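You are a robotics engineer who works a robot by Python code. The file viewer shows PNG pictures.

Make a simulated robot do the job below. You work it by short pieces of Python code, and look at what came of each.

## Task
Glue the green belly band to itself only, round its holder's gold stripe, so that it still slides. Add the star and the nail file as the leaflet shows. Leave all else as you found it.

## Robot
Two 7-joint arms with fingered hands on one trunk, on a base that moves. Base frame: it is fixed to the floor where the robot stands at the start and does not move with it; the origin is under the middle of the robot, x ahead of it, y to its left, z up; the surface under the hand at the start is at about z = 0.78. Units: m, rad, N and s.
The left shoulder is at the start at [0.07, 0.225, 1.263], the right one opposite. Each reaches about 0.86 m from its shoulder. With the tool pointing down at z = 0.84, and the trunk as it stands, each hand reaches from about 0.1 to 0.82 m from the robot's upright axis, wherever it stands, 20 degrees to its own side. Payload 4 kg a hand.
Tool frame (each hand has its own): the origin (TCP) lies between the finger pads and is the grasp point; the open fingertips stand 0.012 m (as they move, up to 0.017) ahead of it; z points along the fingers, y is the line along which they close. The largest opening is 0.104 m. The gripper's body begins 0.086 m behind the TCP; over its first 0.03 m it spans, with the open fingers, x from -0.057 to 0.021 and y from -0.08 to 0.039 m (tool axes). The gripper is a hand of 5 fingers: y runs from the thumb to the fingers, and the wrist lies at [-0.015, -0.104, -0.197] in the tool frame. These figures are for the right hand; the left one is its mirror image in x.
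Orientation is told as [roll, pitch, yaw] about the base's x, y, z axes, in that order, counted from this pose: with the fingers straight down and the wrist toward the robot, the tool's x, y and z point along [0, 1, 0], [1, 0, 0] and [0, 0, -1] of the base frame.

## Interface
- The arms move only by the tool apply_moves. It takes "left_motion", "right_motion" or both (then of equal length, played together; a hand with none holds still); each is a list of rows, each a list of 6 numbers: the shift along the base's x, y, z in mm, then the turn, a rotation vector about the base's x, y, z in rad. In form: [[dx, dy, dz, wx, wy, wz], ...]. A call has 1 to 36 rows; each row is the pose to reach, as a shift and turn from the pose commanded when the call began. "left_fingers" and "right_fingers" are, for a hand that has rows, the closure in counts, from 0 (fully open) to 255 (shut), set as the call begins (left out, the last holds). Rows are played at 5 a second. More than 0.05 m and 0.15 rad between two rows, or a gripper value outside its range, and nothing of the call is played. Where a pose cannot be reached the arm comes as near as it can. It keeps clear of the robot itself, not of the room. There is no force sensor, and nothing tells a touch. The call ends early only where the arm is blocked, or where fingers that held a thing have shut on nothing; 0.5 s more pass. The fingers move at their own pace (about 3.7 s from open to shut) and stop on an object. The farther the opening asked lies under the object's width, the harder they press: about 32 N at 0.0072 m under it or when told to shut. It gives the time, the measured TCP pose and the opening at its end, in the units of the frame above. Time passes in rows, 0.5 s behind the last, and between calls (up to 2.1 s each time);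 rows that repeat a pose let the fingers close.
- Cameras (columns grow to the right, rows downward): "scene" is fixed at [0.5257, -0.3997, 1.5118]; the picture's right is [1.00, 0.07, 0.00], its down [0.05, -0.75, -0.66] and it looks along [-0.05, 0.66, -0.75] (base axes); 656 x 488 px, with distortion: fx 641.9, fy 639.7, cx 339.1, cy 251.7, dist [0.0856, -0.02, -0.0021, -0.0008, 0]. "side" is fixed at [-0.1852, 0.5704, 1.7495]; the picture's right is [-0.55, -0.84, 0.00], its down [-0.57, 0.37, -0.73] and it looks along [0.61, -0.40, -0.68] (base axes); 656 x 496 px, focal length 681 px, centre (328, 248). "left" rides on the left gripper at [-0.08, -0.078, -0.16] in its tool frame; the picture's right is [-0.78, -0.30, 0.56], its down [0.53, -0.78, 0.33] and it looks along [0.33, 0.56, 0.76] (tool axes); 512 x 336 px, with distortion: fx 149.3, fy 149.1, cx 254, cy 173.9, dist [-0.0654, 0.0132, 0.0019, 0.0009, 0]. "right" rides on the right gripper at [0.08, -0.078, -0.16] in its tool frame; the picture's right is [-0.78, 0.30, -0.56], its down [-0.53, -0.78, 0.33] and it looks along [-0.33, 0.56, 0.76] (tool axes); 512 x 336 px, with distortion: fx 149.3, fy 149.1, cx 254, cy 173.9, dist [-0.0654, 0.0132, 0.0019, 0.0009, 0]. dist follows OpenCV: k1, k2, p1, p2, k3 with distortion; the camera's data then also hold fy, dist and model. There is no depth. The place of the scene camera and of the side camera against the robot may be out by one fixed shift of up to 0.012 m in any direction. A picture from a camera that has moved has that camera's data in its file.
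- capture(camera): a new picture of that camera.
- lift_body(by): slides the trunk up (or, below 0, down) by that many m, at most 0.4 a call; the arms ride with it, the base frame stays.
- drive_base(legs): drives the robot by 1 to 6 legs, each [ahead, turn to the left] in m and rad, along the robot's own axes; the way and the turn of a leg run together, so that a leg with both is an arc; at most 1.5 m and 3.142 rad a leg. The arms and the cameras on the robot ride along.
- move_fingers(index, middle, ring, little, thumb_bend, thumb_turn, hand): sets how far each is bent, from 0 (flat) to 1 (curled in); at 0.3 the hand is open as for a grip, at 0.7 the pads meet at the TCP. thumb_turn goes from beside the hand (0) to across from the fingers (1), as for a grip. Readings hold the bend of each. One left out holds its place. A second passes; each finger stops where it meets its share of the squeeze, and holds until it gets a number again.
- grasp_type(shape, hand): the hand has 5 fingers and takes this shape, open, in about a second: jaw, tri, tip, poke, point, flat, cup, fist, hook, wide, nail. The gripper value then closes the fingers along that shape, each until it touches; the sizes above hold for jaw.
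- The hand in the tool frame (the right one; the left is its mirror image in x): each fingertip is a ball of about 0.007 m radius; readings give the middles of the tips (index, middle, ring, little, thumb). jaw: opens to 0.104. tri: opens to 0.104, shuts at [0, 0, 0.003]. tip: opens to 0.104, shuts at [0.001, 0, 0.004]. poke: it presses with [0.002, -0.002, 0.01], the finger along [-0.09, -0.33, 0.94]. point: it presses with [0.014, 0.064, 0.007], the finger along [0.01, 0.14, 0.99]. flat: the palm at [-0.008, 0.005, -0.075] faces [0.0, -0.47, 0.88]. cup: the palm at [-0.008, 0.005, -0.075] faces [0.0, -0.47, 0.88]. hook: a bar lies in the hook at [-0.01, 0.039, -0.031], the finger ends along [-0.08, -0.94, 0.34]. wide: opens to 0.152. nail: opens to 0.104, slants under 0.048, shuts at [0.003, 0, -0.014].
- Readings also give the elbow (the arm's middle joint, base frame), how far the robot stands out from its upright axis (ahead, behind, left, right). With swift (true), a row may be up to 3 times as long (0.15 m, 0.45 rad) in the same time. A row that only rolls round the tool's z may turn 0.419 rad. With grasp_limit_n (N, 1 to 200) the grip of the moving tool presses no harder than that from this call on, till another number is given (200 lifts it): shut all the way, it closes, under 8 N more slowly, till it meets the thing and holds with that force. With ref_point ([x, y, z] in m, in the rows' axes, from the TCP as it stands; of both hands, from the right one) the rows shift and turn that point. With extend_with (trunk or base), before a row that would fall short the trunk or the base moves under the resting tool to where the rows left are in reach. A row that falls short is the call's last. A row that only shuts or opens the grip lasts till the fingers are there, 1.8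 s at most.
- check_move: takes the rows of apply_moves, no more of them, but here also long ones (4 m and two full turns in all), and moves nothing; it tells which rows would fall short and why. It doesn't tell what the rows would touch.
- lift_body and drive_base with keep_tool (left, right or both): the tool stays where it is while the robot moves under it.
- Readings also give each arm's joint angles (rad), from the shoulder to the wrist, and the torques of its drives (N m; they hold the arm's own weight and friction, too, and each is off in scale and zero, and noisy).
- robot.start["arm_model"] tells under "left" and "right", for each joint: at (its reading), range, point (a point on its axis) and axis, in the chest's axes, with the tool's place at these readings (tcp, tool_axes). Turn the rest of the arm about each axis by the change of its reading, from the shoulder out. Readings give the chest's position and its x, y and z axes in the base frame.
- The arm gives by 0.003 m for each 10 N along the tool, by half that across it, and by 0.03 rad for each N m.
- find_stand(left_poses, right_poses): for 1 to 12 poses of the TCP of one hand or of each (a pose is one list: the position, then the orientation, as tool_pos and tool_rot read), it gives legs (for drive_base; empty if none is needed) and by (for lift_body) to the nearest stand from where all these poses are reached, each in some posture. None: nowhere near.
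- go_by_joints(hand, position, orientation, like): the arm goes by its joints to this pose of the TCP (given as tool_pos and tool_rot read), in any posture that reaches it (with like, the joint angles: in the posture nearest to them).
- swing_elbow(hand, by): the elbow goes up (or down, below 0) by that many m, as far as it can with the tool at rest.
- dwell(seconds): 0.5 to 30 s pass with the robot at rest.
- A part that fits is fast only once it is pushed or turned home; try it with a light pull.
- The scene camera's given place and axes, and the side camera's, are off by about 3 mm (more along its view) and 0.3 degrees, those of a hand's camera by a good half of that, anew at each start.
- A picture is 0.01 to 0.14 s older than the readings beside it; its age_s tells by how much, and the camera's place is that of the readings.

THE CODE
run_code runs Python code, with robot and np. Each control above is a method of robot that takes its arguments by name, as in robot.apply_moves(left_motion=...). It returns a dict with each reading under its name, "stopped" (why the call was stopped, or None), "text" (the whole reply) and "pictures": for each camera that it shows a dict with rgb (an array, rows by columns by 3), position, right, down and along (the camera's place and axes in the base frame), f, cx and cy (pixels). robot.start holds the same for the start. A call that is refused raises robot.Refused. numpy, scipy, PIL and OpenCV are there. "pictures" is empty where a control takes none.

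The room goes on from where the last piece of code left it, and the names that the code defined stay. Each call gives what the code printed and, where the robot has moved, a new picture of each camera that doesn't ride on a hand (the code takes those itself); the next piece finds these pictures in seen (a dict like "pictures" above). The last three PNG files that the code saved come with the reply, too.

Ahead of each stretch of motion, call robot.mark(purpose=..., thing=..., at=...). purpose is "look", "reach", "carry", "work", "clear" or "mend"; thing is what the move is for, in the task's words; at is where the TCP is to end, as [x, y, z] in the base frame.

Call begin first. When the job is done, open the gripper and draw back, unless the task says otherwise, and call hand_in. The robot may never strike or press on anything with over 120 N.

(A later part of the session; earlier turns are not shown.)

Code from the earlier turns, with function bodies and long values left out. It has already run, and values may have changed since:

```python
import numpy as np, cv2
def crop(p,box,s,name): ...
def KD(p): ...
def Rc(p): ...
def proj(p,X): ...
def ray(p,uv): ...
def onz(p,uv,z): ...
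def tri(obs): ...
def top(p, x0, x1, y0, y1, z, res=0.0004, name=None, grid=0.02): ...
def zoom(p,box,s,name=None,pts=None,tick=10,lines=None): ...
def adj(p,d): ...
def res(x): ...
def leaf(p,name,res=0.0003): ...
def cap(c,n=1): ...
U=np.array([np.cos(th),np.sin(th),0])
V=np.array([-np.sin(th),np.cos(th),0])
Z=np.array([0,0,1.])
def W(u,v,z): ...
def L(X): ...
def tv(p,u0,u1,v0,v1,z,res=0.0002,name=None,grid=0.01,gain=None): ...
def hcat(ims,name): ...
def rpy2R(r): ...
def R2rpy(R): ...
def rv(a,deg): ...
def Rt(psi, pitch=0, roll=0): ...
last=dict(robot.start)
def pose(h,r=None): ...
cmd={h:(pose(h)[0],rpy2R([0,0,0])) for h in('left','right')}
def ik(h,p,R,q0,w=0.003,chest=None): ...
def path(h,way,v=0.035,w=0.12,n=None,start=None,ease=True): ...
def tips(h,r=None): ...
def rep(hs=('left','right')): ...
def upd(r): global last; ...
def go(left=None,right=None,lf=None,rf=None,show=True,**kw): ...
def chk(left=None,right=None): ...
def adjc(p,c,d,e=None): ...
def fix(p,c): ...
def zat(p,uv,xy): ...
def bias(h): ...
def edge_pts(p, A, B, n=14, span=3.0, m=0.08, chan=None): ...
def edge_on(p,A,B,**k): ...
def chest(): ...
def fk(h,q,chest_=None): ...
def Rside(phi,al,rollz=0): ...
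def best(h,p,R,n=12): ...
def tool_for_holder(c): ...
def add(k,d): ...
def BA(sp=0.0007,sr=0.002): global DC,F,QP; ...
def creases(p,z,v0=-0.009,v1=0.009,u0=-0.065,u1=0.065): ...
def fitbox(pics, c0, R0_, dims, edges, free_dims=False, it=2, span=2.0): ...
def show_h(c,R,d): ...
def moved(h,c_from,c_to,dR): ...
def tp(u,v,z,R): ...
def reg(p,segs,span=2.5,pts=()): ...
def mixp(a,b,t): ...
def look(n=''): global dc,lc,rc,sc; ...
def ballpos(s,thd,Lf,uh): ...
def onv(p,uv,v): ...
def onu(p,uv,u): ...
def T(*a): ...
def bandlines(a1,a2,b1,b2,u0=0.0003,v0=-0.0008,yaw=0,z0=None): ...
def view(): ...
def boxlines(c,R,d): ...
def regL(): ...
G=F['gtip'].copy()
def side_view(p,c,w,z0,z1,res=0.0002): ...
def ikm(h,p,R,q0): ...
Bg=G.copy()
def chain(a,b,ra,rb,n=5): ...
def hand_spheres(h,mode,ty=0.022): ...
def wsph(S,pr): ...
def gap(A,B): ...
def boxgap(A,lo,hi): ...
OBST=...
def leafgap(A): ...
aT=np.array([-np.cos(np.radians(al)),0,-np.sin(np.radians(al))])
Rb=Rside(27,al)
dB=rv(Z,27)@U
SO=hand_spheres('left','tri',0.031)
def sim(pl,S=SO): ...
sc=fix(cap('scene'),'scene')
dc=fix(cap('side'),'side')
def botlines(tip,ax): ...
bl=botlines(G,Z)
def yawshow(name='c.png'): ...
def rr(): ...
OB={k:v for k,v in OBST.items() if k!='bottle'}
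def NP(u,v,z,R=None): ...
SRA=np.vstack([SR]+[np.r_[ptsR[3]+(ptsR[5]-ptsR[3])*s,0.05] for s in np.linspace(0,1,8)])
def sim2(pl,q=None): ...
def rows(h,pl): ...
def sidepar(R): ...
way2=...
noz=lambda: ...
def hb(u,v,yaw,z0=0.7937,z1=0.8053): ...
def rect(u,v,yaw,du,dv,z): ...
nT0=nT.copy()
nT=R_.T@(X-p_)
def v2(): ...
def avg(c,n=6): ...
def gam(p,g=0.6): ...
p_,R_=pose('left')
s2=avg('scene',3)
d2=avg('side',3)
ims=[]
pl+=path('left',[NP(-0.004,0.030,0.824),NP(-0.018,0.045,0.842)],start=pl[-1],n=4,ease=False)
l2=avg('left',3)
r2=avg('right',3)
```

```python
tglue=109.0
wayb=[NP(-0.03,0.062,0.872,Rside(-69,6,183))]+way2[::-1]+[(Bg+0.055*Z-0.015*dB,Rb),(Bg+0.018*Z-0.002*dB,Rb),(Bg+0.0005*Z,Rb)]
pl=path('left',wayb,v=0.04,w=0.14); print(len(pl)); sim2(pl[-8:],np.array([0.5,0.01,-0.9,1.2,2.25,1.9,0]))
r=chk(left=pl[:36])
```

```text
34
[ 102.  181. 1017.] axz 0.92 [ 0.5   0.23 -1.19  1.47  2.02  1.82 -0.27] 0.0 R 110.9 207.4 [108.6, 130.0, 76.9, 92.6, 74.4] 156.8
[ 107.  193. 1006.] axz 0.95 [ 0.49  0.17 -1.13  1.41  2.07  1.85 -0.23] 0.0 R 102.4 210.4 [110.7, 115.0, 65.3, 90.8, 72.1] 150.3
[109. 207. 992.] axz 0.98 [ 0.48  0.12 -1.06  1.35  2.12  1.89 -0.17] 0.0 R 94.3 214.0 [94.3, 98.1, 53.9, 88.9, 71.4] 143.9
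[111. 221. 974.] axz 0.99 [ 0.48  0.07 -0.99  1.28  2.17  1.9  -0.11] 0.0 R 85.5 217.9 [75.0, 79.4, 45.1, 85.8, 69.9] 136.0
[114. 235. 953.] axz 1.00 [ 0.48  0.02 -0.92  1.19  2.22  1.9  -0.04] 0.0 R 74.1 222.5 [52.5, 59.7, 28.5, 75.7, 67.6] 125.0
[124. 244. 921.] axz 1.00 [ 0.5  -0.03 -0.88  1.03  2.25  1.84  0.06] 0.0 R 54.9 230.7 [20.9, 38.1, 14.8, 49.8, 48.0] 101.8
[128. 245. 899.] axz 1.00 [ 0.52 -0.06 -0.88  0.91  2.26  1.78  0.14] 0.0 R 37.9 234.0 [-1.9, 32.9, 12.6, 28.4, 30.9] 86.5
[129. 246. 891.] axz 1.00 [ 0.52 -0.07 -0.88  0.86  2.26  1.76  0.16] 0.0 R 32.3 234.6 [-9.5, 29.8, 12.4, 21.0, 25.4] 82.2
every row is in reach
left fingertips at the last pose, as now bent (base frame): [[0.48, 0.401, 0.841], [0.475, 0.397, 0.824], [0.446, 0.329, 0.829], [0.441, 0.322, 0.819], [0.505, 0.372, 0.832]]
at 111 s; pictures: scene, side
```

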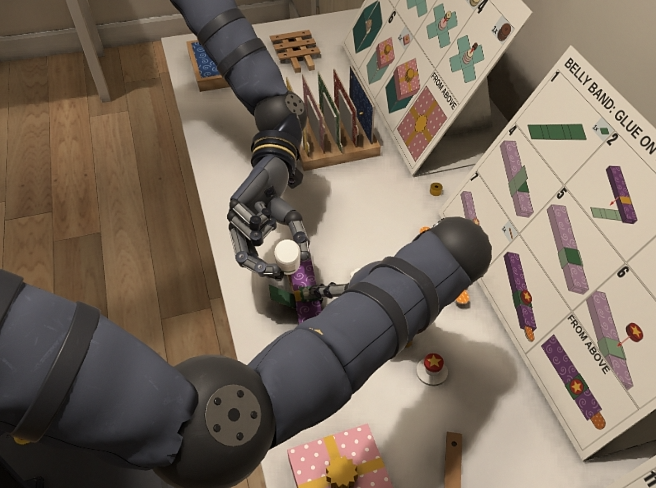

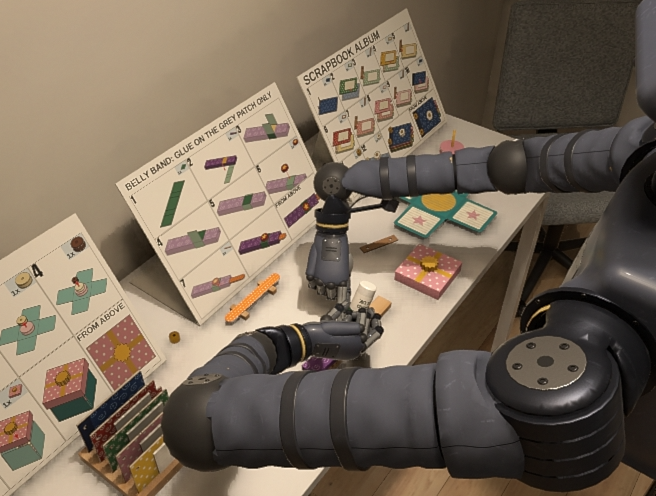

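```python
pl=path('left',wayb[:-1],v=0.04,w=0.14)
pl+=[(Bg+0.011*Z,Rb),(Bg+0.005*Z,Rb),(Bg+0.001*Z,Rb)]; print(len(pl))
robot.mark(purpose='carry',thing='glue bottle',at=[float(x) for x in Bg])
go(left=pl); rr()
look()
a=zoom(lc,(220,140,330,250),7,None,tick=10,pts=[G]+list(tips('left')),lines=bl[1:])
b=zoom(sc,(310,122,390,205),8,None,tick=10,pts=[G]+list(tips('left')),lines=bl[1:])
hcat([a,b],'a.png')
zoom(avg('scene',4),(480,130,656,440),4,'b.png',tick=0)
yawshow()
```

```text
37
t 119.2 stopped None chest [0.0003, -0.0001, 1.2633]
left uvz [133.1 247.6 833.9] err mm [1.  0.3 0.1] rot err [ 0.002 -0.001 -0.004] w 0.0243 tri [0.62, 0.61, 1.0, 1.0, 0.61, 1.0]
  q [0.564, -0.033, -0.995, 0.876, 2.386, 1.803, 0.194] tau [12.8, -3.7, 1.4, 4.72, -1.07, 0.52, -0.1] elbow [0.1677, 0.2767, 0.9889]
  tips [[-0.0091, 0.0183, 0.0044], [0.0094, 0.0192, 0.0035], [0.0249, -0.0052, -0.064], [0.0374, -0.0061, -0.0697], [0.0006, -0.0203, 0.0031]]
119.2 ball [  8.3  19.3 814.9] [0.0128, 0.1004, -0.0298] tcp [ 72.8 -62.6 799. ] [12.87, 1.12, 6.19, 2.97, 0.66, -0.24, 0.02]
at 119 s; pictures: scene, side, a.png, b.png, c.png
```

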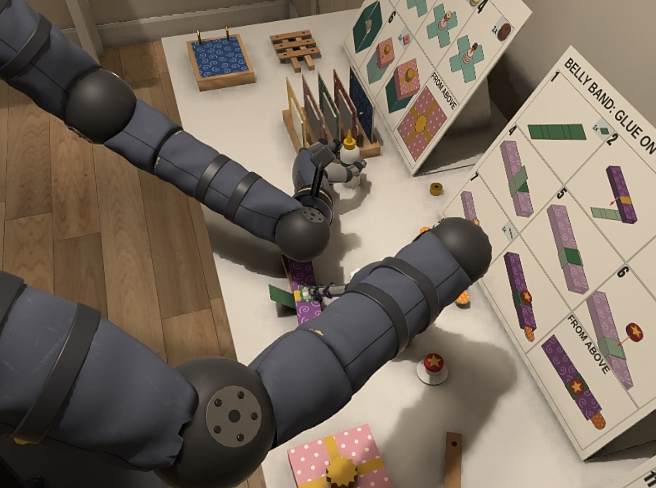

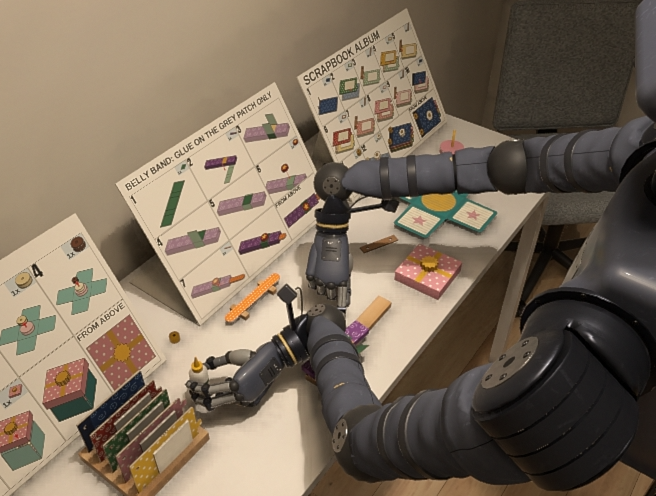

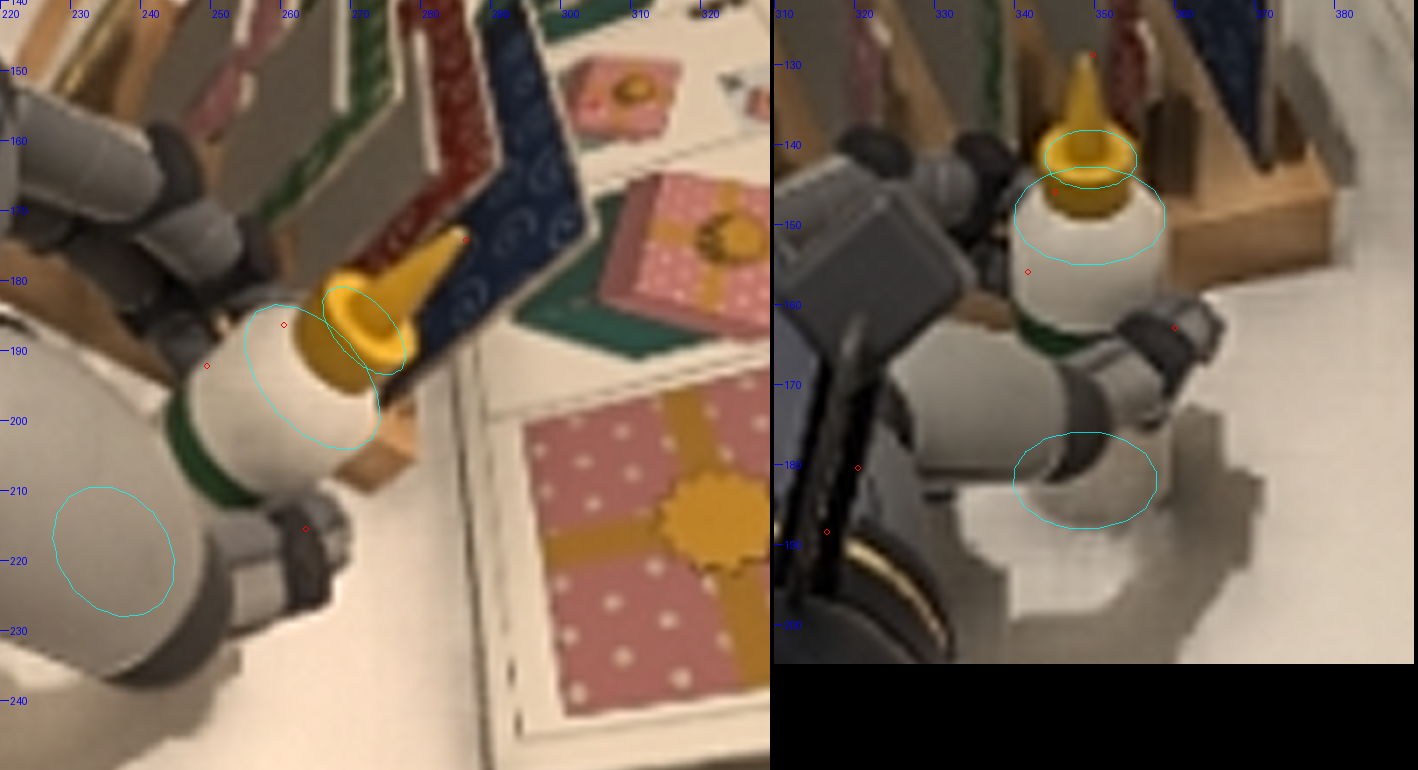

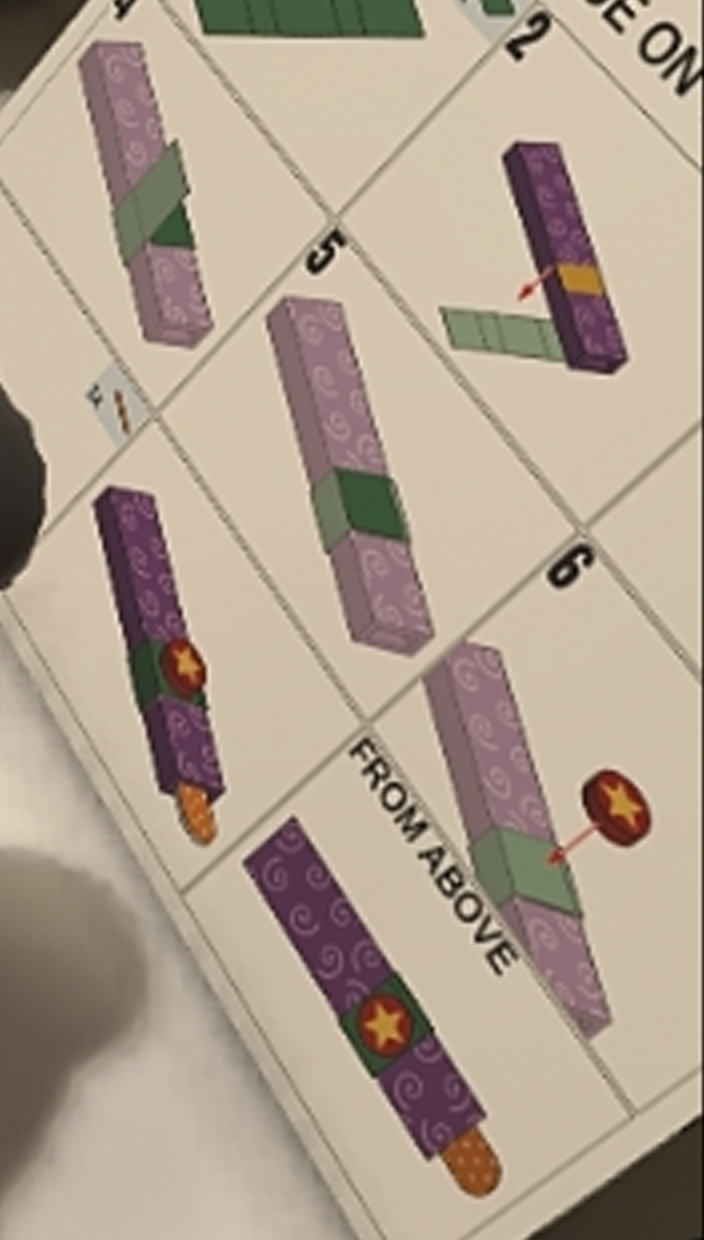

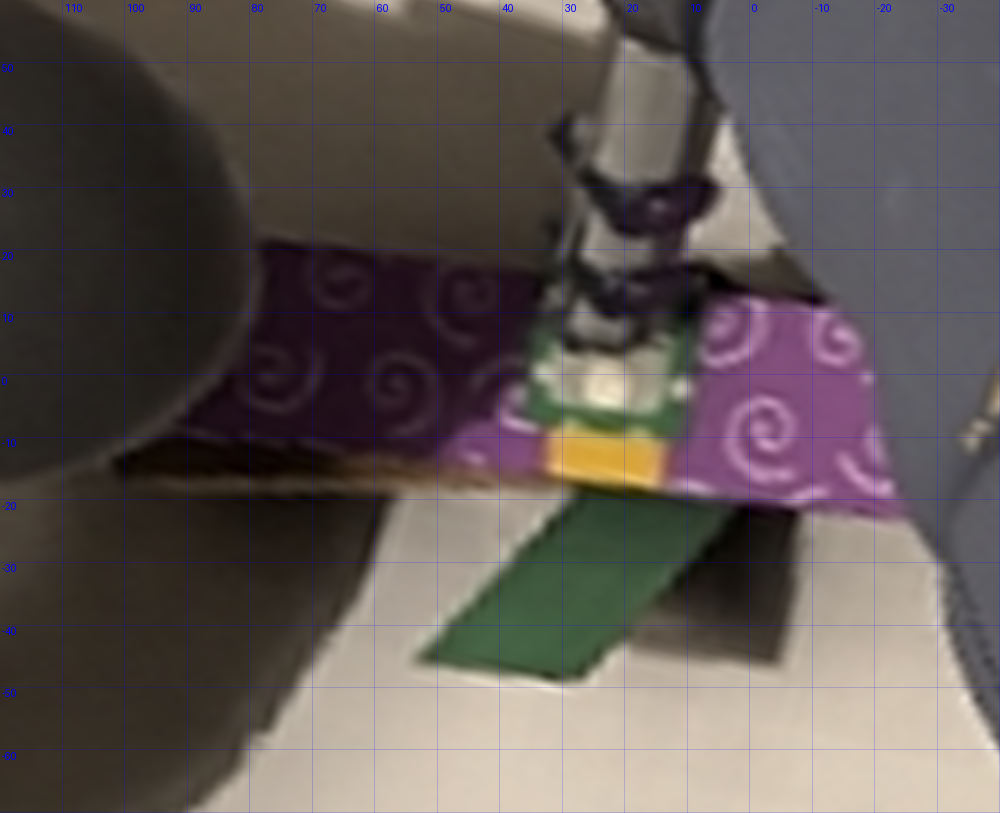

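```python
BF=dict(u=-0.002,v=0.022,yaw=-7)
def Bw(a,b,z):
    return W(BF['u'],BF['v'],z/1000)+(rv(Z,BF['yaw'])@U)*a/1000+(rv(Z,BF['yaw'])@V)*b/1000
def Bl(X):
    X=np.array(X); d=X-W(BF['u'],BF['v'],0); return np.stack([d@(rv(Z,BF['yaw'])@U),d@(rv(Z,BF['yaw'])@V),X[...,2]],-1)*1000
thT=np.array([0,-0.022,0.003]); ixT=np.array([-0.001,0.021,0.004])
ROLL=14; PSI=0
def TP(a,z,pitch,b=2,th_=None):
    R=Rt(PSI,pitch,ROLL); return Bw(a,b,z)-R@(thT if th_ is None else th_),R
fold=[(-55,812,-22),(-50.6,814.6,-22),(-44,821,-19),(-35.9,825.4,-15),(-27.5,827.6,-9),(-19.4,828.4,-2),(-12.6,827.8,10),(-7.5,825.5,30)]
SP=hand_spheres('left','pinch',0.0215)
SR=wsph(hand_spheres('right','flat'),pose('right')); SRA[:len(SR)]=SR
for f in fold:
    p,R=TP(*f); A=wsph(SP,(p,R))
    qa,e,m=ikm('left',p,R,np.array([0.6,0.4,-1.2,1.6,2.5,1.5,-2.0])); qc,e2,m2=ikm('left',p,R,np.array([0.34,0.18,-0.91,1.85,-0.15,-1.53,0.90]))
    print(f,np.round(Bl(p+R@ixT),1),gap(A,SRA),boxgap(A,*OB['table']),leafgap(A)); print('    ',np.round(qa,2),round(m,2),np.round(qc,2),round(m2,2))
```

```text
(-55, 812, -22) [-15.4   9.6 827. ] (np.float64(19.8), 58, 57) 23.4 239.1
     [-0.03  0.18 -0.93  1.87  2.4   1.01 -1.87] 0.46 [ 0.19  0.3  -1.18  1.87 -0.66 -1.18  1.5 ] 0.64
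(-50.6, 814.6, -22) [-11.    9.6 829.6] (np.float64(17.8), 58, 57) 26.0 236.6
     [-0.03  0.17 -0.92  1.87  2.41  1.01 -1.88] 0.45 [ 0.2   0.3  -1.18  1.87 -0.65 -1.19  1.49] 0.64
(-44, 821, -19) [ -3.6   9.2 833.9] (np.float64(15.8), 58, 57) 32.4 232.4
     [-0.05  0.11 -0.83  1.89  2.51  1.   -2.04] 0.35 [ 0.23  0.3  -1.15  1.89 -0.54 -1.2   1.43] 0.63
(-35.9, 825.4, -15) [  5.4   8.6 835.5] (np.float64(13.1), 58, 57) 36.7 225.4
     [-0.07  0.02 -0.72  1.88  2.62  1.01 -2.23] 0.24 [ 0.28  0.29 -1.13  1.88 -0.41 -1.22  1.38] 0.63
(-27.5, 827.6, -9) [ 14.8   7.6 833.4] (np.float64(8.1), 58, 56) 38.9 216.4
     [-0.08 -0.11 -0.58  1.86  2.75  1.06 -2.48] 0.12 [ 0.36  0.29 -1.11  1.86 -0.22 -1.25  1.32] 0.65
(-19.4, 828.4, -2) [ 23.4   6.4 829.1] (np.float64(4.5), 58, 56) 39.6 202.9
     [-0.05 -0.24 -0.44  1.82  2.83  1.15 -2.69] 0.03 [ 0.46  0.29 -1.11  1.82 -0.01 -1.28  1.28] 0.69
(-12.6, 827.8, 10) [ 29.6   4.1 819.8] (np.float64(1.3), 58, 56) 31.4 186.1
     [ 0.06 -0.37 -0.29  1.7   2.9   1.34 -2.86] -0.04 [ 0.62  0.29 -1.16  1.71  0.34 -1.29  1.23] 0.7
(-7.5, 825.5, 30) [ 29.7   0.1 804. ] (np.float64(1.7), 58, 57) 15.5 167.9
     [ 0.3  -0.47 -0.07  1.41  2.94  1.61 -2.97] -0.08 [ 0.82  0.24 -1.23  1.41  0.86 -1.29  1.05] 0.64
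at 119 s; pictures: none, as the robot has not moved
```

```python
from scipy.optimize import brentq
def TP(a,z,pitch,b=2,bi=8,D=0.043):
    th_=np.array([0,-D/2-0.0005,0.003]); ix_=np.array([-0.001,D/2-0.0005,0.004])
    f=lambda psi: Bl(Bw(a,b,z)+Rt(psi,pitch,ROLL)@(ix_-th_))[1]-bi
    R=Rt(brentq(f,-50,50),pitch,ROLL); return Bw(a,b,z)-R@th_,R
for f in fold:
    p,R=TP(*f); A=wsph(SP,(p,R)); qc,e2,m2=ikm('left',p,R,np.array([0.34,0.18,-0.91,1.85,-0.15,-1.53,0.90]))
    print(f,np.round(Bl(p+R@ixT),1),gap(A,SRA),boxgap(A,*OB['table']),leafgap(A),np.round(qc,2),round(m2,2))
def sim3(pl,S=SO):
    for p,R in pl:
        A=wsph(S,(p,R)); print(np.round(L(p)*1000),float(gap(A,SRA)[0]),[float(boxgap(A,*o)) for k,o in OBST.items()],leafgap(A))
pre2=(Bg-0.075*dB+0.06*Z,Rside(22,16))
qs,_=ik('left',*pre2,np.array([0.3,-0.035,-0.82,1.39,2.0,1.89,-0.16])); print(qs)
for tgt_ in [TP(-62,870,-25,b=45,bi=51),TP(-50,880,-30,b=70,bi=76)]:
    qt,e,m=ikm('left',*tgt_,np.array([0.19,0.3,-1.18,1.87,-0.66,-1.18,1.5])); print(qt,m)
    sim3([fk('left',qs+(qt-qs)*s)[:2] for s in np.linspace(0,1,11)])
```

```text
(-55, 812, -22) [-15.1   8.  827. ] (np.float64(19.1), 58, 57) 23.4 239.1 [ 0.19  0.32 -1.18  1.88 -0.64 -1.14  1.48] 0.63
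(-50.6, 814.6, -22) [-10.7   8.  829.6] (np.float64(17.1), 58, 57) 26.0 236.6 [ 0.2   0.32 -1.17  1.88 -0.63 -1.15  1.47] 0.63
(-44, 821, -19) [ -3.4   8.  833.9] (np.float64(15.3), 58, 57) 32.4 232.4 [ 0.24  0.31 -1.15  1.89 -0.52 -1.18  1.42] 0.62
(-35.9, 825.4, -15) [  5.5   8.  835.5] (np.float64(12.8), 58, 56) 36.7 225.4 [ 0.29  0.3  -1.13  1.89 -0.4  -1.21  1.37] 0.63
(-27.5, 827.6, -9) [ 14.7   8.  833.4] (np.float64(8.4), 58, 56) 38.9 216.4 [ 0.36  0.29 -1.11  1.86 -0.23 -1.26  1.32] 0.65
(-19.4, 828.4, -2) [ 23.2   8.  829.1] (np.float64(5.7), 58, 56) 39.6 203.1 [ 0.45  0.28 -1.12  1.82 -0.03 -1.31  1.31] 0.68
(-12.6, 827.8, 10) [ 29.3   8.  819.8] (np.float64(4.3), 58, 56) 31.4 186.4 [ 0.63  0.29 -1.18  1.72  0.3  -1.33  1.35] 0.68
(-7.5, 825.5, 30) [ 29.3   8.  804. ] (np.float64(4.6), 58, 57) 15.5 168.3 [ 0.79  0.27 -1.22  1.48  0.77 -1.31  1.3 ] 0.67
[ 0.2761 -0.0203 -0.8395  1.3776  1.9914  1.8626 -0.1117]
[ 0.1583  0.4431 -1.0967  2.1213 -0.5976 -1.1918  1.3751] 0.3920110437360167
[ 65. 213. 893.] 96.2 [67.7, 92.2, 51.7, 68.7, 63.7, 52.5] 188.2
[103. 170. 969.] 109.5 [111.4, 149.0, 104.8, 98.5, 73.1, 55.4] 198.6
[ 103.  105. 1038.] 123.6 [118.1, 218.4, 168.0, 111.1, 84.1, 120.7] 214.2
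[  71.   30. 1080.] 97.0 [125.0, 277.7, 239.5, 123.1, 96.5, 189.9] 250.0
[  21.  -39. 1085.] 65.4 [132.2, 282.7, 259.9, 136.0, 110.1, 245.2] 289.4
[ -30.  -89. 1055.] 40.0 [140.6, 289.1, 265.6, 149.9, 125.0, 256.1] 316.8
[ -67. -110. 1002.] 27.2 [150.3, 297.0, 272.7, 163.7, 135.4, 266.7] 324.0
[-83. -99. 943.] 58.2 [137.3, 306.1, 281.2, 124.1, 111.7, 278.6] 312.3
[-77. -60. 896.] 71.7 [92.6, 315.2, 290.9, 83.0, 67.8, 268.1] 292.0
[-58.   1. 874.] 54.2 [71.3, 271.5, 251.7, 62.9, 42.6, 221.2] 273.0
[-39.  76. 882.] 84.3 [77.5, 211.0, 193.2, 67.2, 47.7, 171.7] 263.5
[ 0.1637  0.5227 -1.0857  2.1398 -0.6585 -1.128   1.443 ] 0.3734961076467407
[ 65. 213. 893.] 96.2 [67.7, 92.2, 51.7, 68.7, 63.7, 52.5] 188.2
[103. 175. 970.] 109.2 [110.4, 147.0, 101.1, 98.1, 72.3, 53.3] 200.1
[ 103.  113. 1040.] 123.1 [116.2, 214.4, 162.3, 108.7, 83.1, 117.0] 215.8
[  71.   41. 1082.] 106.6 [122.4, 268.9, 231.5, 119.8, 95.6, 183.3] 251.2
[  22.  -26. 1086.] 76.4 [129.0, 271.8, 248.9, 131.9, 109.7, 235.3] 289.2
[ -27.  -73. 1054.] 51.5 [136.7, 276.6, 252.9, 145.2, 125.2, 245.8] 314.4
[ -62.  -92. 1000.] 39.9 [145.8, 283.2, 258.8, 159.5, 131.5, 255.7] 319.0
[-75. -79. 941.] 68.6 [134.8, 291.6, 266.4, 119.7, 102.3, 267.3] 305.5
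[-67. -38. 896.] 68.9 [92.2, 296.1, 274.1, 83.8, 66.1, 245.7] 284.5
[-46.  25. 879.] 58.0 [74.8, 250.6, 228.1, 69.3, 36.7, 198.5] 265.7
[-25. 100. 893.] 105.5 [86.8, 194.4, 169.2, 67.3, 68.3, 149.5] 259.0
at 119 s; pictures: none, as the robot has not moved
```

```python
for qt in [np.array([0.1,0.4,-0.7,1.95,-0.55,-0.6,1.25]),np.array([0.08,0.42,-0.75,2.05,-0.55,-0.75,1.3])]:
    print(qt); sim3([fk('left',qs+(qt-qs)*s)[:2] for s in np.linspace(0,1,11)])
P2=fk('left',qt)[:2]
sim3(path('left',[TP(-64,840,-24,b=12,bi=18),TP(-58,812,-22)],start=P2),SP)
pl=[cmd['left']]*3+path('left',[(Bg-0.035*dB+0.008*Z,Rb),pre2],v=0.025); sim3(pl)
```

```text
[ 0.1   0.4  -0.7   1.95 -0.55 -0.6   1.25]
[ 65. 213. 893.] 96.2 [67.7, 92.2, 51.7, 68.7, 63.7, 52.5] 188.2
[ 99. 196. 961.] 104.7 [108.0, 131.5, 81.8, 93.5, 69.0, 44.2] 198.6
[ 109.  162. 1025.] 114.8 [111.9, 181.8, 124.8, 98.5, 77.4, 88.2] 209.1
[  99.  114. 1073.] 126.4 [116.6, 234.3, 176.2, 104.0, 88.1, 134.6] 230.1
[  76.   62. 1095.] 125.4 [121.9, 238.1, 211.8, 110.4, 100.5, 177.2] 253.8
[  51.   15. 1088.] 97.6 [127.8, 234.0, 207.0, 118.4, 114.3, 195.8] 269.6
[  33.  -15. 1057.] 77.6 [134.4, 232.0, 203.0, 128.5, 129.0, 198.5] 271.0
[  27.  -23. 1012.] 65.0 [141.6, 231.9, 201.0, 140.2, 138.1, 197.6] 257.5
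[ 35.  -3. 967.] 57.5 [149.4, 233.9, 201.1, 129.3, 119.6, 181.5] 235.0
[ 52.  42. 934.] 68.7 [124.1, 223.7, 184.8, 97.9, 98.1, 144.7] 213.9
[ 71. 107. 925.] 108.4 [114.5, 184.7, 142.4, 91.1, 121.1, 90.5] 193.8
[ 0.08  0.42 -0.75  2.05 -0.55 -0.75  1.3 ]
[ 65. 213. 893.] 96.2 [67.7, 92.2, 51.7, 68.7, 63.7, 52.5] 188.2
[100. 192. 963.] 106.9 [109.7, 135.1, 86.4, 95.4, 71.0, 45.6] 199.9
[ 108.  152. 1030.] 119.0 [115.2, 189.0, 133.2, 103.2, 81.0, 94.5] 210.9
[  93.  100. 1078.] 132.4 [121.5, 245.1, 188.4, 111.3, 93.1, 145.3] 235.7
[  65.   45. 1099.] 119.0 [128.4, 248.9, 223.4, 120.3, 106.9, 192.0] 263.6
[  35.   -3. 1090.] 92.0 [136.0, 248.1, 220.6, 130.5, 121.9, 212.2] 282.9
[  12.  -32. 1056.] 74.7 [144.2, 249.3, 220.0, 142.7, 137.8, 216.1] 286.6
[   4.  -37. 1010.] 59.9 [153.1, 252.7, 221.7, 156.2, 141.8, 219.0] 274.7
[ 10. -13. 966.] 59.6 [156.1, 258.1, 225.5, 129.9, 115.2, 200.8] 253.8
[ 27.  36. 936.] 77.0 [127.8, 240.6, 201.3, 101.6, 89.3, 160.5] 234.6
[ 45. 104. 932.] 115.5 [122.7, 195.0, 152.1, 96.5, 109.3, 105.9] 218.6
[ 36. 100. 929.] 114.9 [125.8, 197.6, 155.9, 99.6, 109.4, 112.6] 233.0
[ 11.  89. 920.] 103.9 [117.2, 203.9, 168.6, 91.0, 88.5, 132.3] 249.2
[-19.  71. 900.] 88.9 [98.4, 214.7, 190.2, 73.9, 60.7, 160.8] 264.4
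[-37.  56. 876.] 70.0 [75.4, 223.3, 208.4, 59.1, 33.9, 182.6] 267.2
[-45.  43. 850.] 46.2 [49.8, 228.9, 220.7, 40.5, 11.4, 197.2] 260.1
[-42.  35. 830.] 28.0 [30.4, 229.2, 223.4, 20.0, 3.0, 198.9] 247.2
[-40.  33. 823.] 21.6 [23.4, 229.1, 224.0, 12.6, 0.9, 198.6] 241.7
[132. 247. 834.] 31.8 [9.9, 24.3, 8.0, 21.5, 25.7, 5.5] 98.8
[132. 247. 834.] 31.8 [9.9, 24.3, 8.0, 21.5, 25.7, 5.5] 98.8
[132. 247. 834.] 31.8 [9.9, 24.3, 8.0, 21.5, 25.7, 5.5] 98.8
[128. 245. 834.] 30.9 [10.1, 25.9, 10.2, 21.1, 22.9, 5.9] 102.7
[115. 239. 836.] 31.1 [12.0, 31.8, 16.6, 21.0, 17.3, 7.3] 114.4
[ 98. 230. 842.] 38.1 [18.1, 42.4, 26.9, 25.1, 17.3, 21.1] 132.5
[ 84. 223. 854.] 54.4 [29.9, 55.6, 35.3, 35.3, 26.6, 34.4] 151.5
[ 72. 217. 873.] 76.5 [48.7, 74.0, 43.0, 52.0, 44.4, 45.3] 171.9
[ 67. 214. 888.] 91.2 [62.7, 87.4, 50.0, 64.1, 58.6, 50.5] 184.2
[ 65. 213. 893.] 96.2 [67.7, 92.2, 51.7, 68.7, 63.7, 52.5] 188.2
at 119 s; pictures: none, as the robot has not moved
```

```python
robot.mark(purpose='clear',thing='glue bottle',at=[float(x) for x in pre2[0]])
pl=[cmd['left']]+path('left',[(Bg-0.035*dB+0.008*Z,Rb),pre2],v=0.025)
go(left=[cmd['left']],lf=135,grasp_limit_n=8)
if last['left_width']>0.043:
    go(left=pl[1:]); rr()
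    look()
    b=zoom(sc,(310,122,390,205),8,'a.png',tick=10,pts=[G],lines=bl[1:])
    yawshow()
```

```text
t 120.7 stopped None chest [0.0003, -0.0, 1.2633]
left uvz [133.2 247.5 833.9] err mm [1.1 0.1 0.1] rot err [ 0.002 -0.001 -0.004] w 0.0481 tri [0.51, 0.51, 0.95, 0.97, 0.52, 1.0]
  q [0.564, -0.033, -0.995, 0.876, 2.386, 1.803, 0.192] tau [12.57, -3.5, 1.28, 4.36, -0.93, 0.43, -0.11] elbow [0.1677, 0.2767, 0.9889]
  tips [[-0.0085, 0.0315, 0.0042], [0.0095, 0.0321, 0.0036], [0.0247, -0.0072, -0.0545], [0.0376, -0.0081, -0.063], [-0.0002, -0.0324, 0.0029]]
t 122.6 stopped None chest [0.0002, -0.0, 1.2636]
left uvz [ 66.9 213.2 891.2] err mm [ 1.6 -0.1 -1.6] rot err [-0.007 -0.001 -0.004] w 0.0481 tri [0.51, 0.51, 0.95, 0.96, 0.52, 1.0]
  q [0.321, 0.014, -0.909, 1.377, 2.072, 1.913, -0.086] tau [9.54, -4.45, 0.8, 5.17, -1.04, 0.11, -0.14] elbow [0.0975, 0.2681, 0.9525]
  tips [[-0.0085, 0.0315, 0.0042], [0.0095, 0.0321, 0.0036], [0.0247, -0.0072, -0.0545], [0.0367, -0.0079, -0.0617], [-0.0002, -0.0324, 0.0029]]
122.6 ball [  8.3  19.3 814.8] [0.0128, 0.1004, -0.0298] tcp [ 72.9 -62.7 799.1] [12.48, 1.06, 5.91, 3.2, 0.66, -0.17, 0.03]
at 123 s; pictures: scene, side, a.png, c.png
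```

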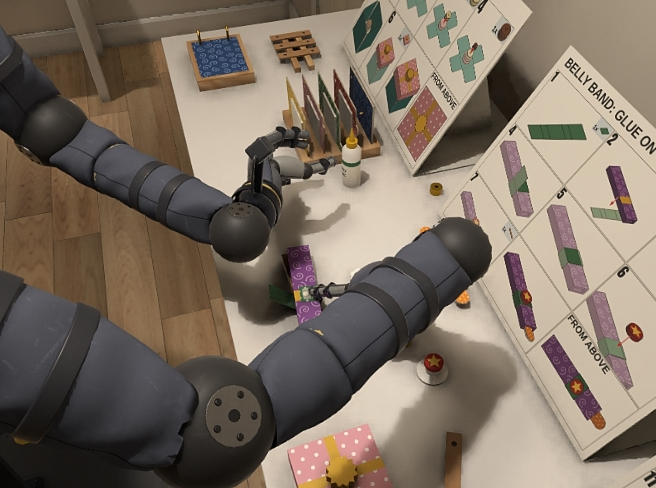

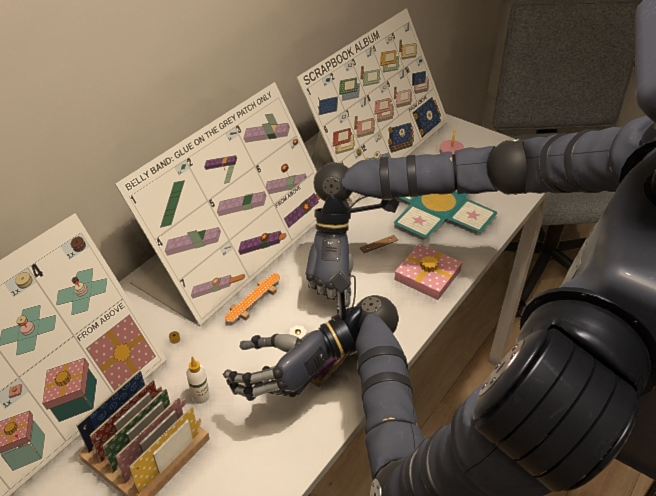

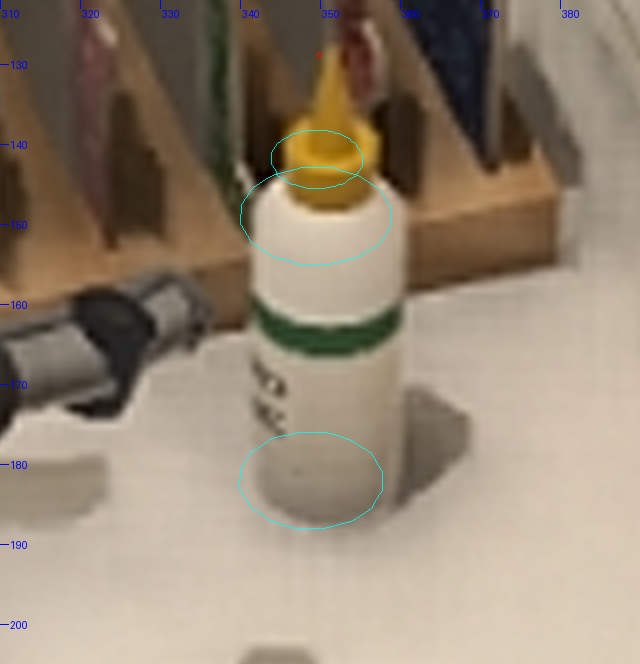

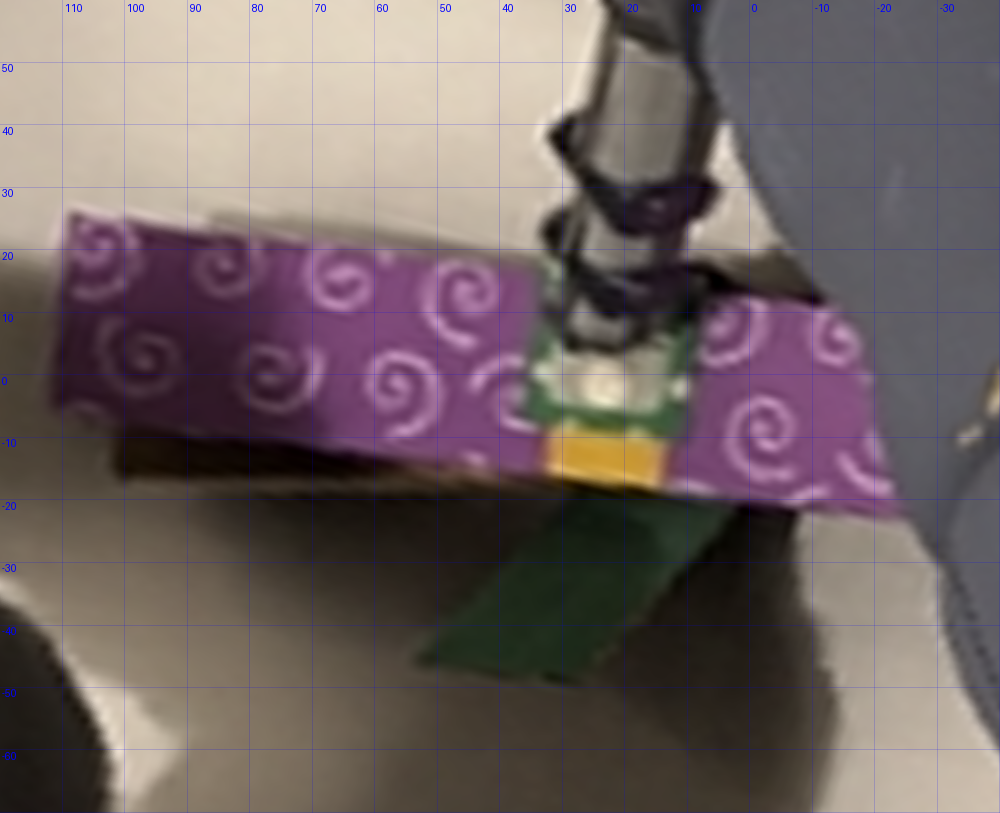

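```python
S0=TP(-62,818,-22)
robot.mark(purpose='reach',thing='green belly band (near flap)',at=[float(x) for x in S0[0]])
r=upd(robot.go_by_joints(hand='left',position=[float(x) for x in P2[0]],orientation=[float(x) for x in R2rpy(P2[1])],like=[float(x) for x in qt]))
cmd['left']=P2; rep(['left']); rr()
if not r['stopped'] and last['left_joint angles'][5]<0:
    upd(robot.grasp_type(shape='tip',hand='left'))
    pl=path('left',[TP(-68,845,-24,b=12,bi=18),S0],v=0.025)
    c_=chk(left=pl+[TP(*f) for f in fold])
    if 'every row' in c_['text']:
        go(left=pl,lf=183,grasp_limit_n=8); rr()
look()
zoom(lc,(200,110,360,260),6,'a.png',tick=20,pts=list(tips('left'))+[tips('right')[0]])
zoom(rc,(210,50,330,170),8,'b.png',tick=20,pts=list(tips('left'))+[tips('right')[0]])
yawshow()
```

```text
t 126.6 stopped None chest [0.0005, -0.0011, 1.2619]
left uvz [ 45.2 102.9 931.9] err mm [ 0.2 -1.   0.3] rot err [ 0.001 -0.002  0.001] w 0.0482 tri [0.51, 0.51, 0.95, 0.96, 0.52, 1.0]
  q [0.082, 0.419, -0.752, 2.051, -0.552, -0.754, 1.299] tau [6.24, 1.45, 2.56, 6.24, -0.64, 0.74, -0.04] elbow [-0.0237, 0.3622, 0.9574]
  tips [[-0.0085, 0.0315, 0.0042], [0.0095, 0.0321, 0.0036], [0.0247, -0.0072, -0.0545], [0.0367, -0.0079, -0.0617], [-0.0002, -0.0324, 0.0029]]
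126.6 ball [  8.2  19.  814.9] [0.0128, 0.1004, -0.0298] tcp [ 72.9 -62.8 799.2] [12.73, 1.04, 5.98, 2.74, 0.64, -0.1, -0.04]
every row is in reach
left fingertips at the last pose, as now bent (base frame): [[0.496, 0.153, 0.788], [0.46, 0.161, 0.855], [0.452, 0.177, 0.861], [0.447, 0.19, 0.864], [0.406, 0.112, 0.845]]
t 130.0 stopped None chest [0.0004, -0.0012, 1.2621]
left uvz [-44.2  32.8 828.9] err mm [-0.3 -0.6  0.2] rot err [ 0.003 -0.004  0.001] w 0.0286 tip [0.59, 0.93, 0.95, 0.96, 0.59, 1.0]
  q [-0.049, 0.197, -0.923, 1.913, -0.716, -0.995, 1.229] tau [4.53, -3.15, 0.63, 6.84, -0.58, 0.54, -0.11] elbow [-0.0389, 0.2827, 0.9362]
  tips [[-0.0012, 0.0213, 0.0039], [0.0087, -0.0026, -0.0468], [0.0247, -0.0072, -0.0545], [0.036, -0.009, -0.0613], [0.0, -0.0234, 0.0032]]
130.0 ball [  8.2  19.1 814.9] [0.0128, 0.1004, -0.0298] tcp [ 72.8 -62.9 799.2] [12.56, 0.83, 5.95, 2.7, 0.64, -0.12, -0.01]
at 130 s; pictures: scene, side, a.png, b.png, c.png
```

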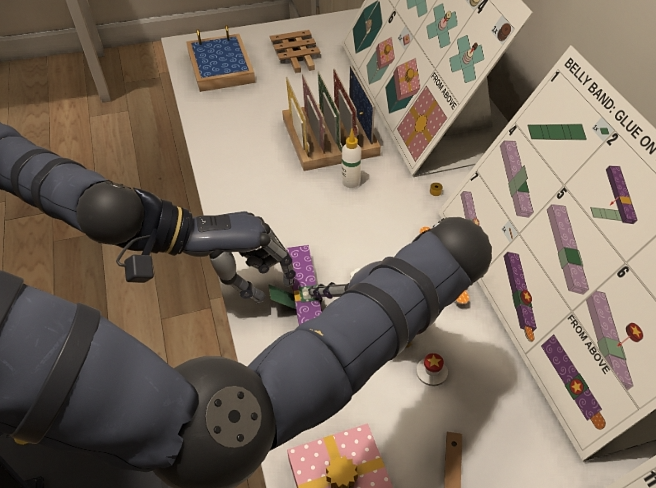

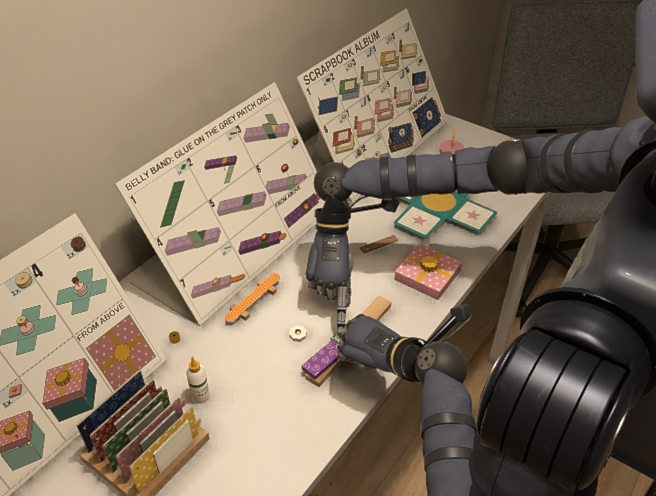

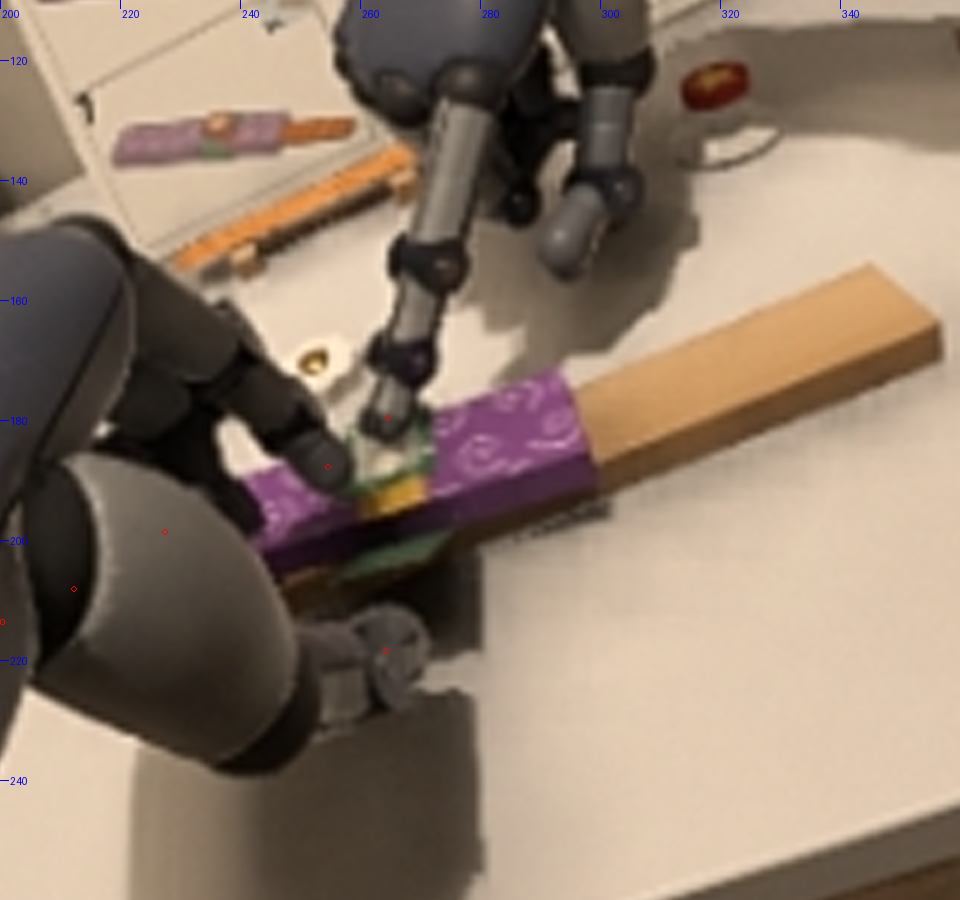

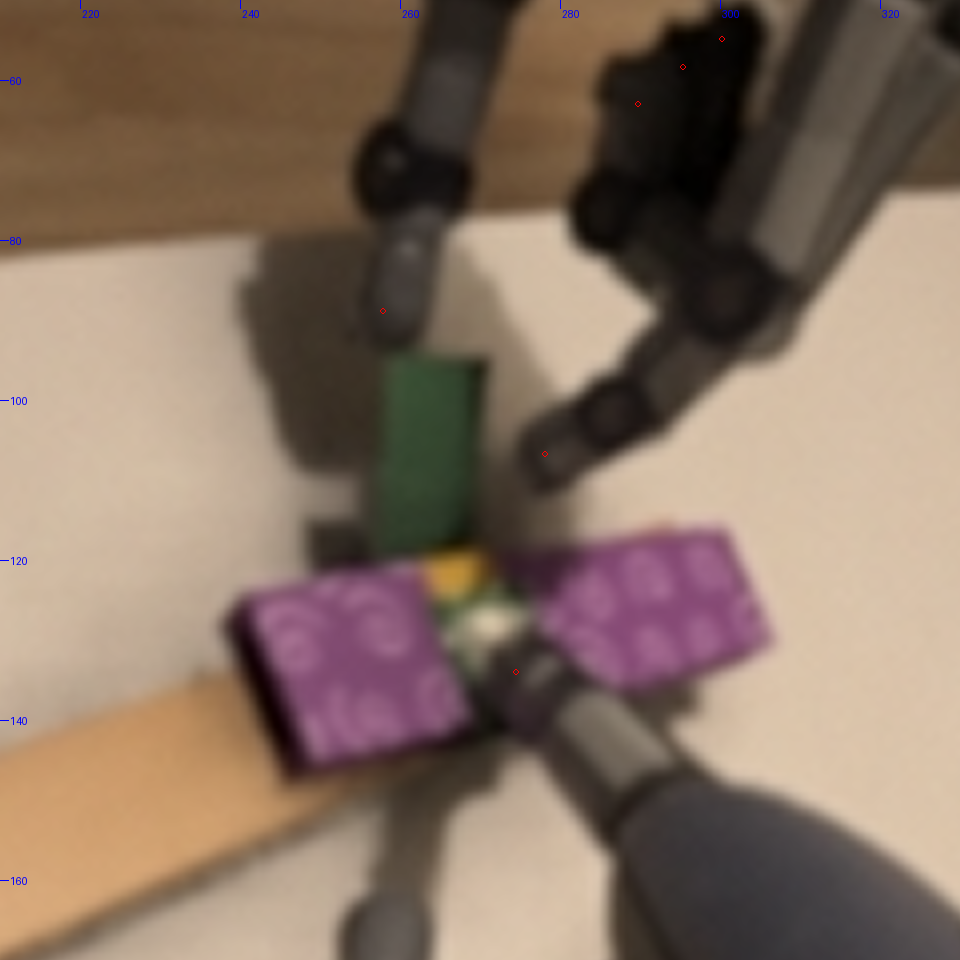

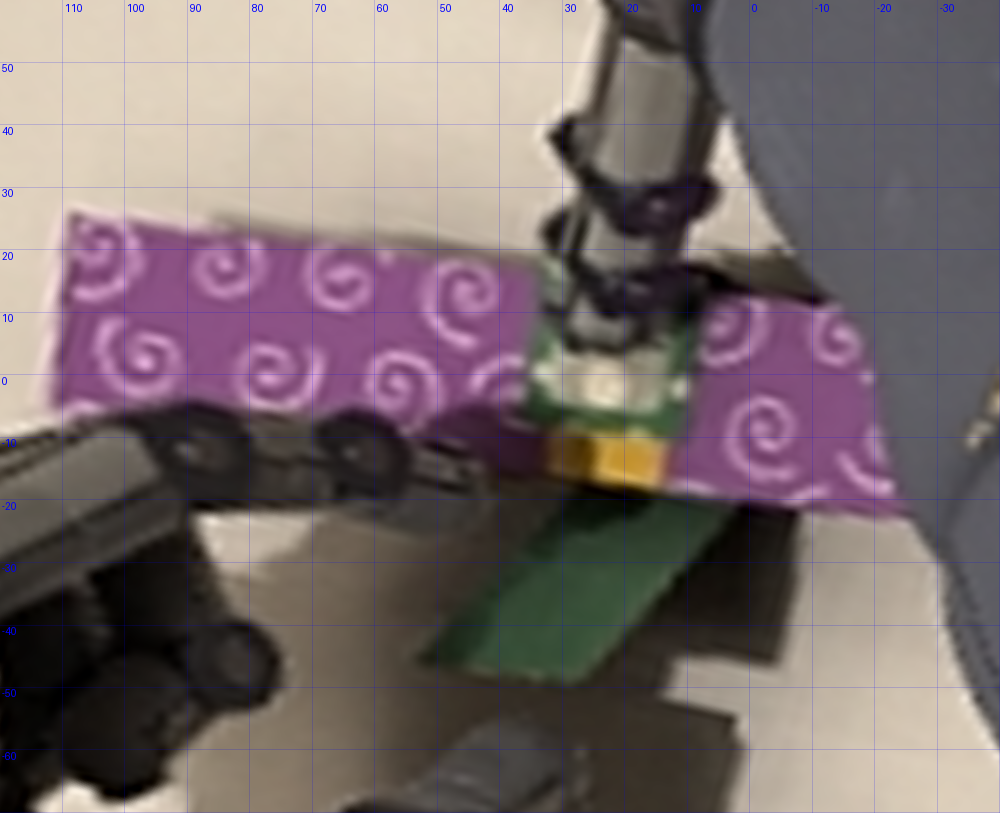

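```python
def prof(n1,n2,f1,f2):
    r=np.radians
    N0=np.array([-17,793.4]); N1=N0+14.9*np.array([-np.cos(r(n1)),np.sin(r(n1))]); N2=N1+28*np.array([-np.cos(r(n1+n2)),np.sin(r(n1+n2))])
    F0=np.array([17,793.4]); F1=F0+14*np.array([np.cos(r(f1)),np.sin(r(f1))]); F2=F1+28*np.array([np.cos(r(f1+f2)),np.sin(r(f1+f2))])
    return np.array([N2,N1,N0,F0,F1,F2])
def bln(*ang):
    P=prof(*ang); out=[[Bw(a,b,z) for a,z in P] for b in(-13,13)]
    out+=[[Bw(a,-13,z),Bw(a,13,z)] for a,z in P[[0,1,4,5]]]
    return out
def hln(da=0,db=20):
    P=[(da+s*16,db+t*70) for s,t in((-1,-1),(1,-1),(1,1),(-1,1),(-1,-1))]
    return [[Bw(a,b,805.3) for a,b in P]]
def box_at(p,X,w,h=None):
    c=proj(p,X); h=h or w; return (c[0]-w/2,c[1]-h/2,c[0]+w/2,c[1]+h/2)
def v4(lines=None,c=None,g=0.75,n=3,pts=True,wl=64):
    global lc,rc,sc,dc
    lc,rc,sc,dc=[avg(k,n) for k in('left','right','scene','side')]
    c=Bw(0,0,808) if c is None else c
    P=[tips('left')[0],tips('left')[4],tips('right')[0]] if pts else None
    zoom(gam(lc,g),box_at(lc,c,wl),900/wl,'a.png',tick=10,pts=P,lines=lines)
    zoom(gam(rc,g),box_at(rc,c,64),12,'b.png',tick=10,pts=P,lines=lines)
    hcat([zoom(gam(sc,g),box_at(sc,c,80),10,None,tick=10,pts=P,lines=lines),zoom(gam(dc,g),box_at(dc,c,64),12.5,None,tick=10,pts=P,lines=lines)],'c.png')
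v4(bln(41,3,76,105)+hln(),Bw(-10,0,808))
print(Bl(tips('left')[[0,4]]),Bl(tips('right')[0]))
```

```text
[[-22.0985   7.2447 833.5258]
 [-63.3573   1.0765 817.4112]] [ 10.4791  -1.6675 814.8927]
at 130 s; pictures: a.png, b.png, c.png
```

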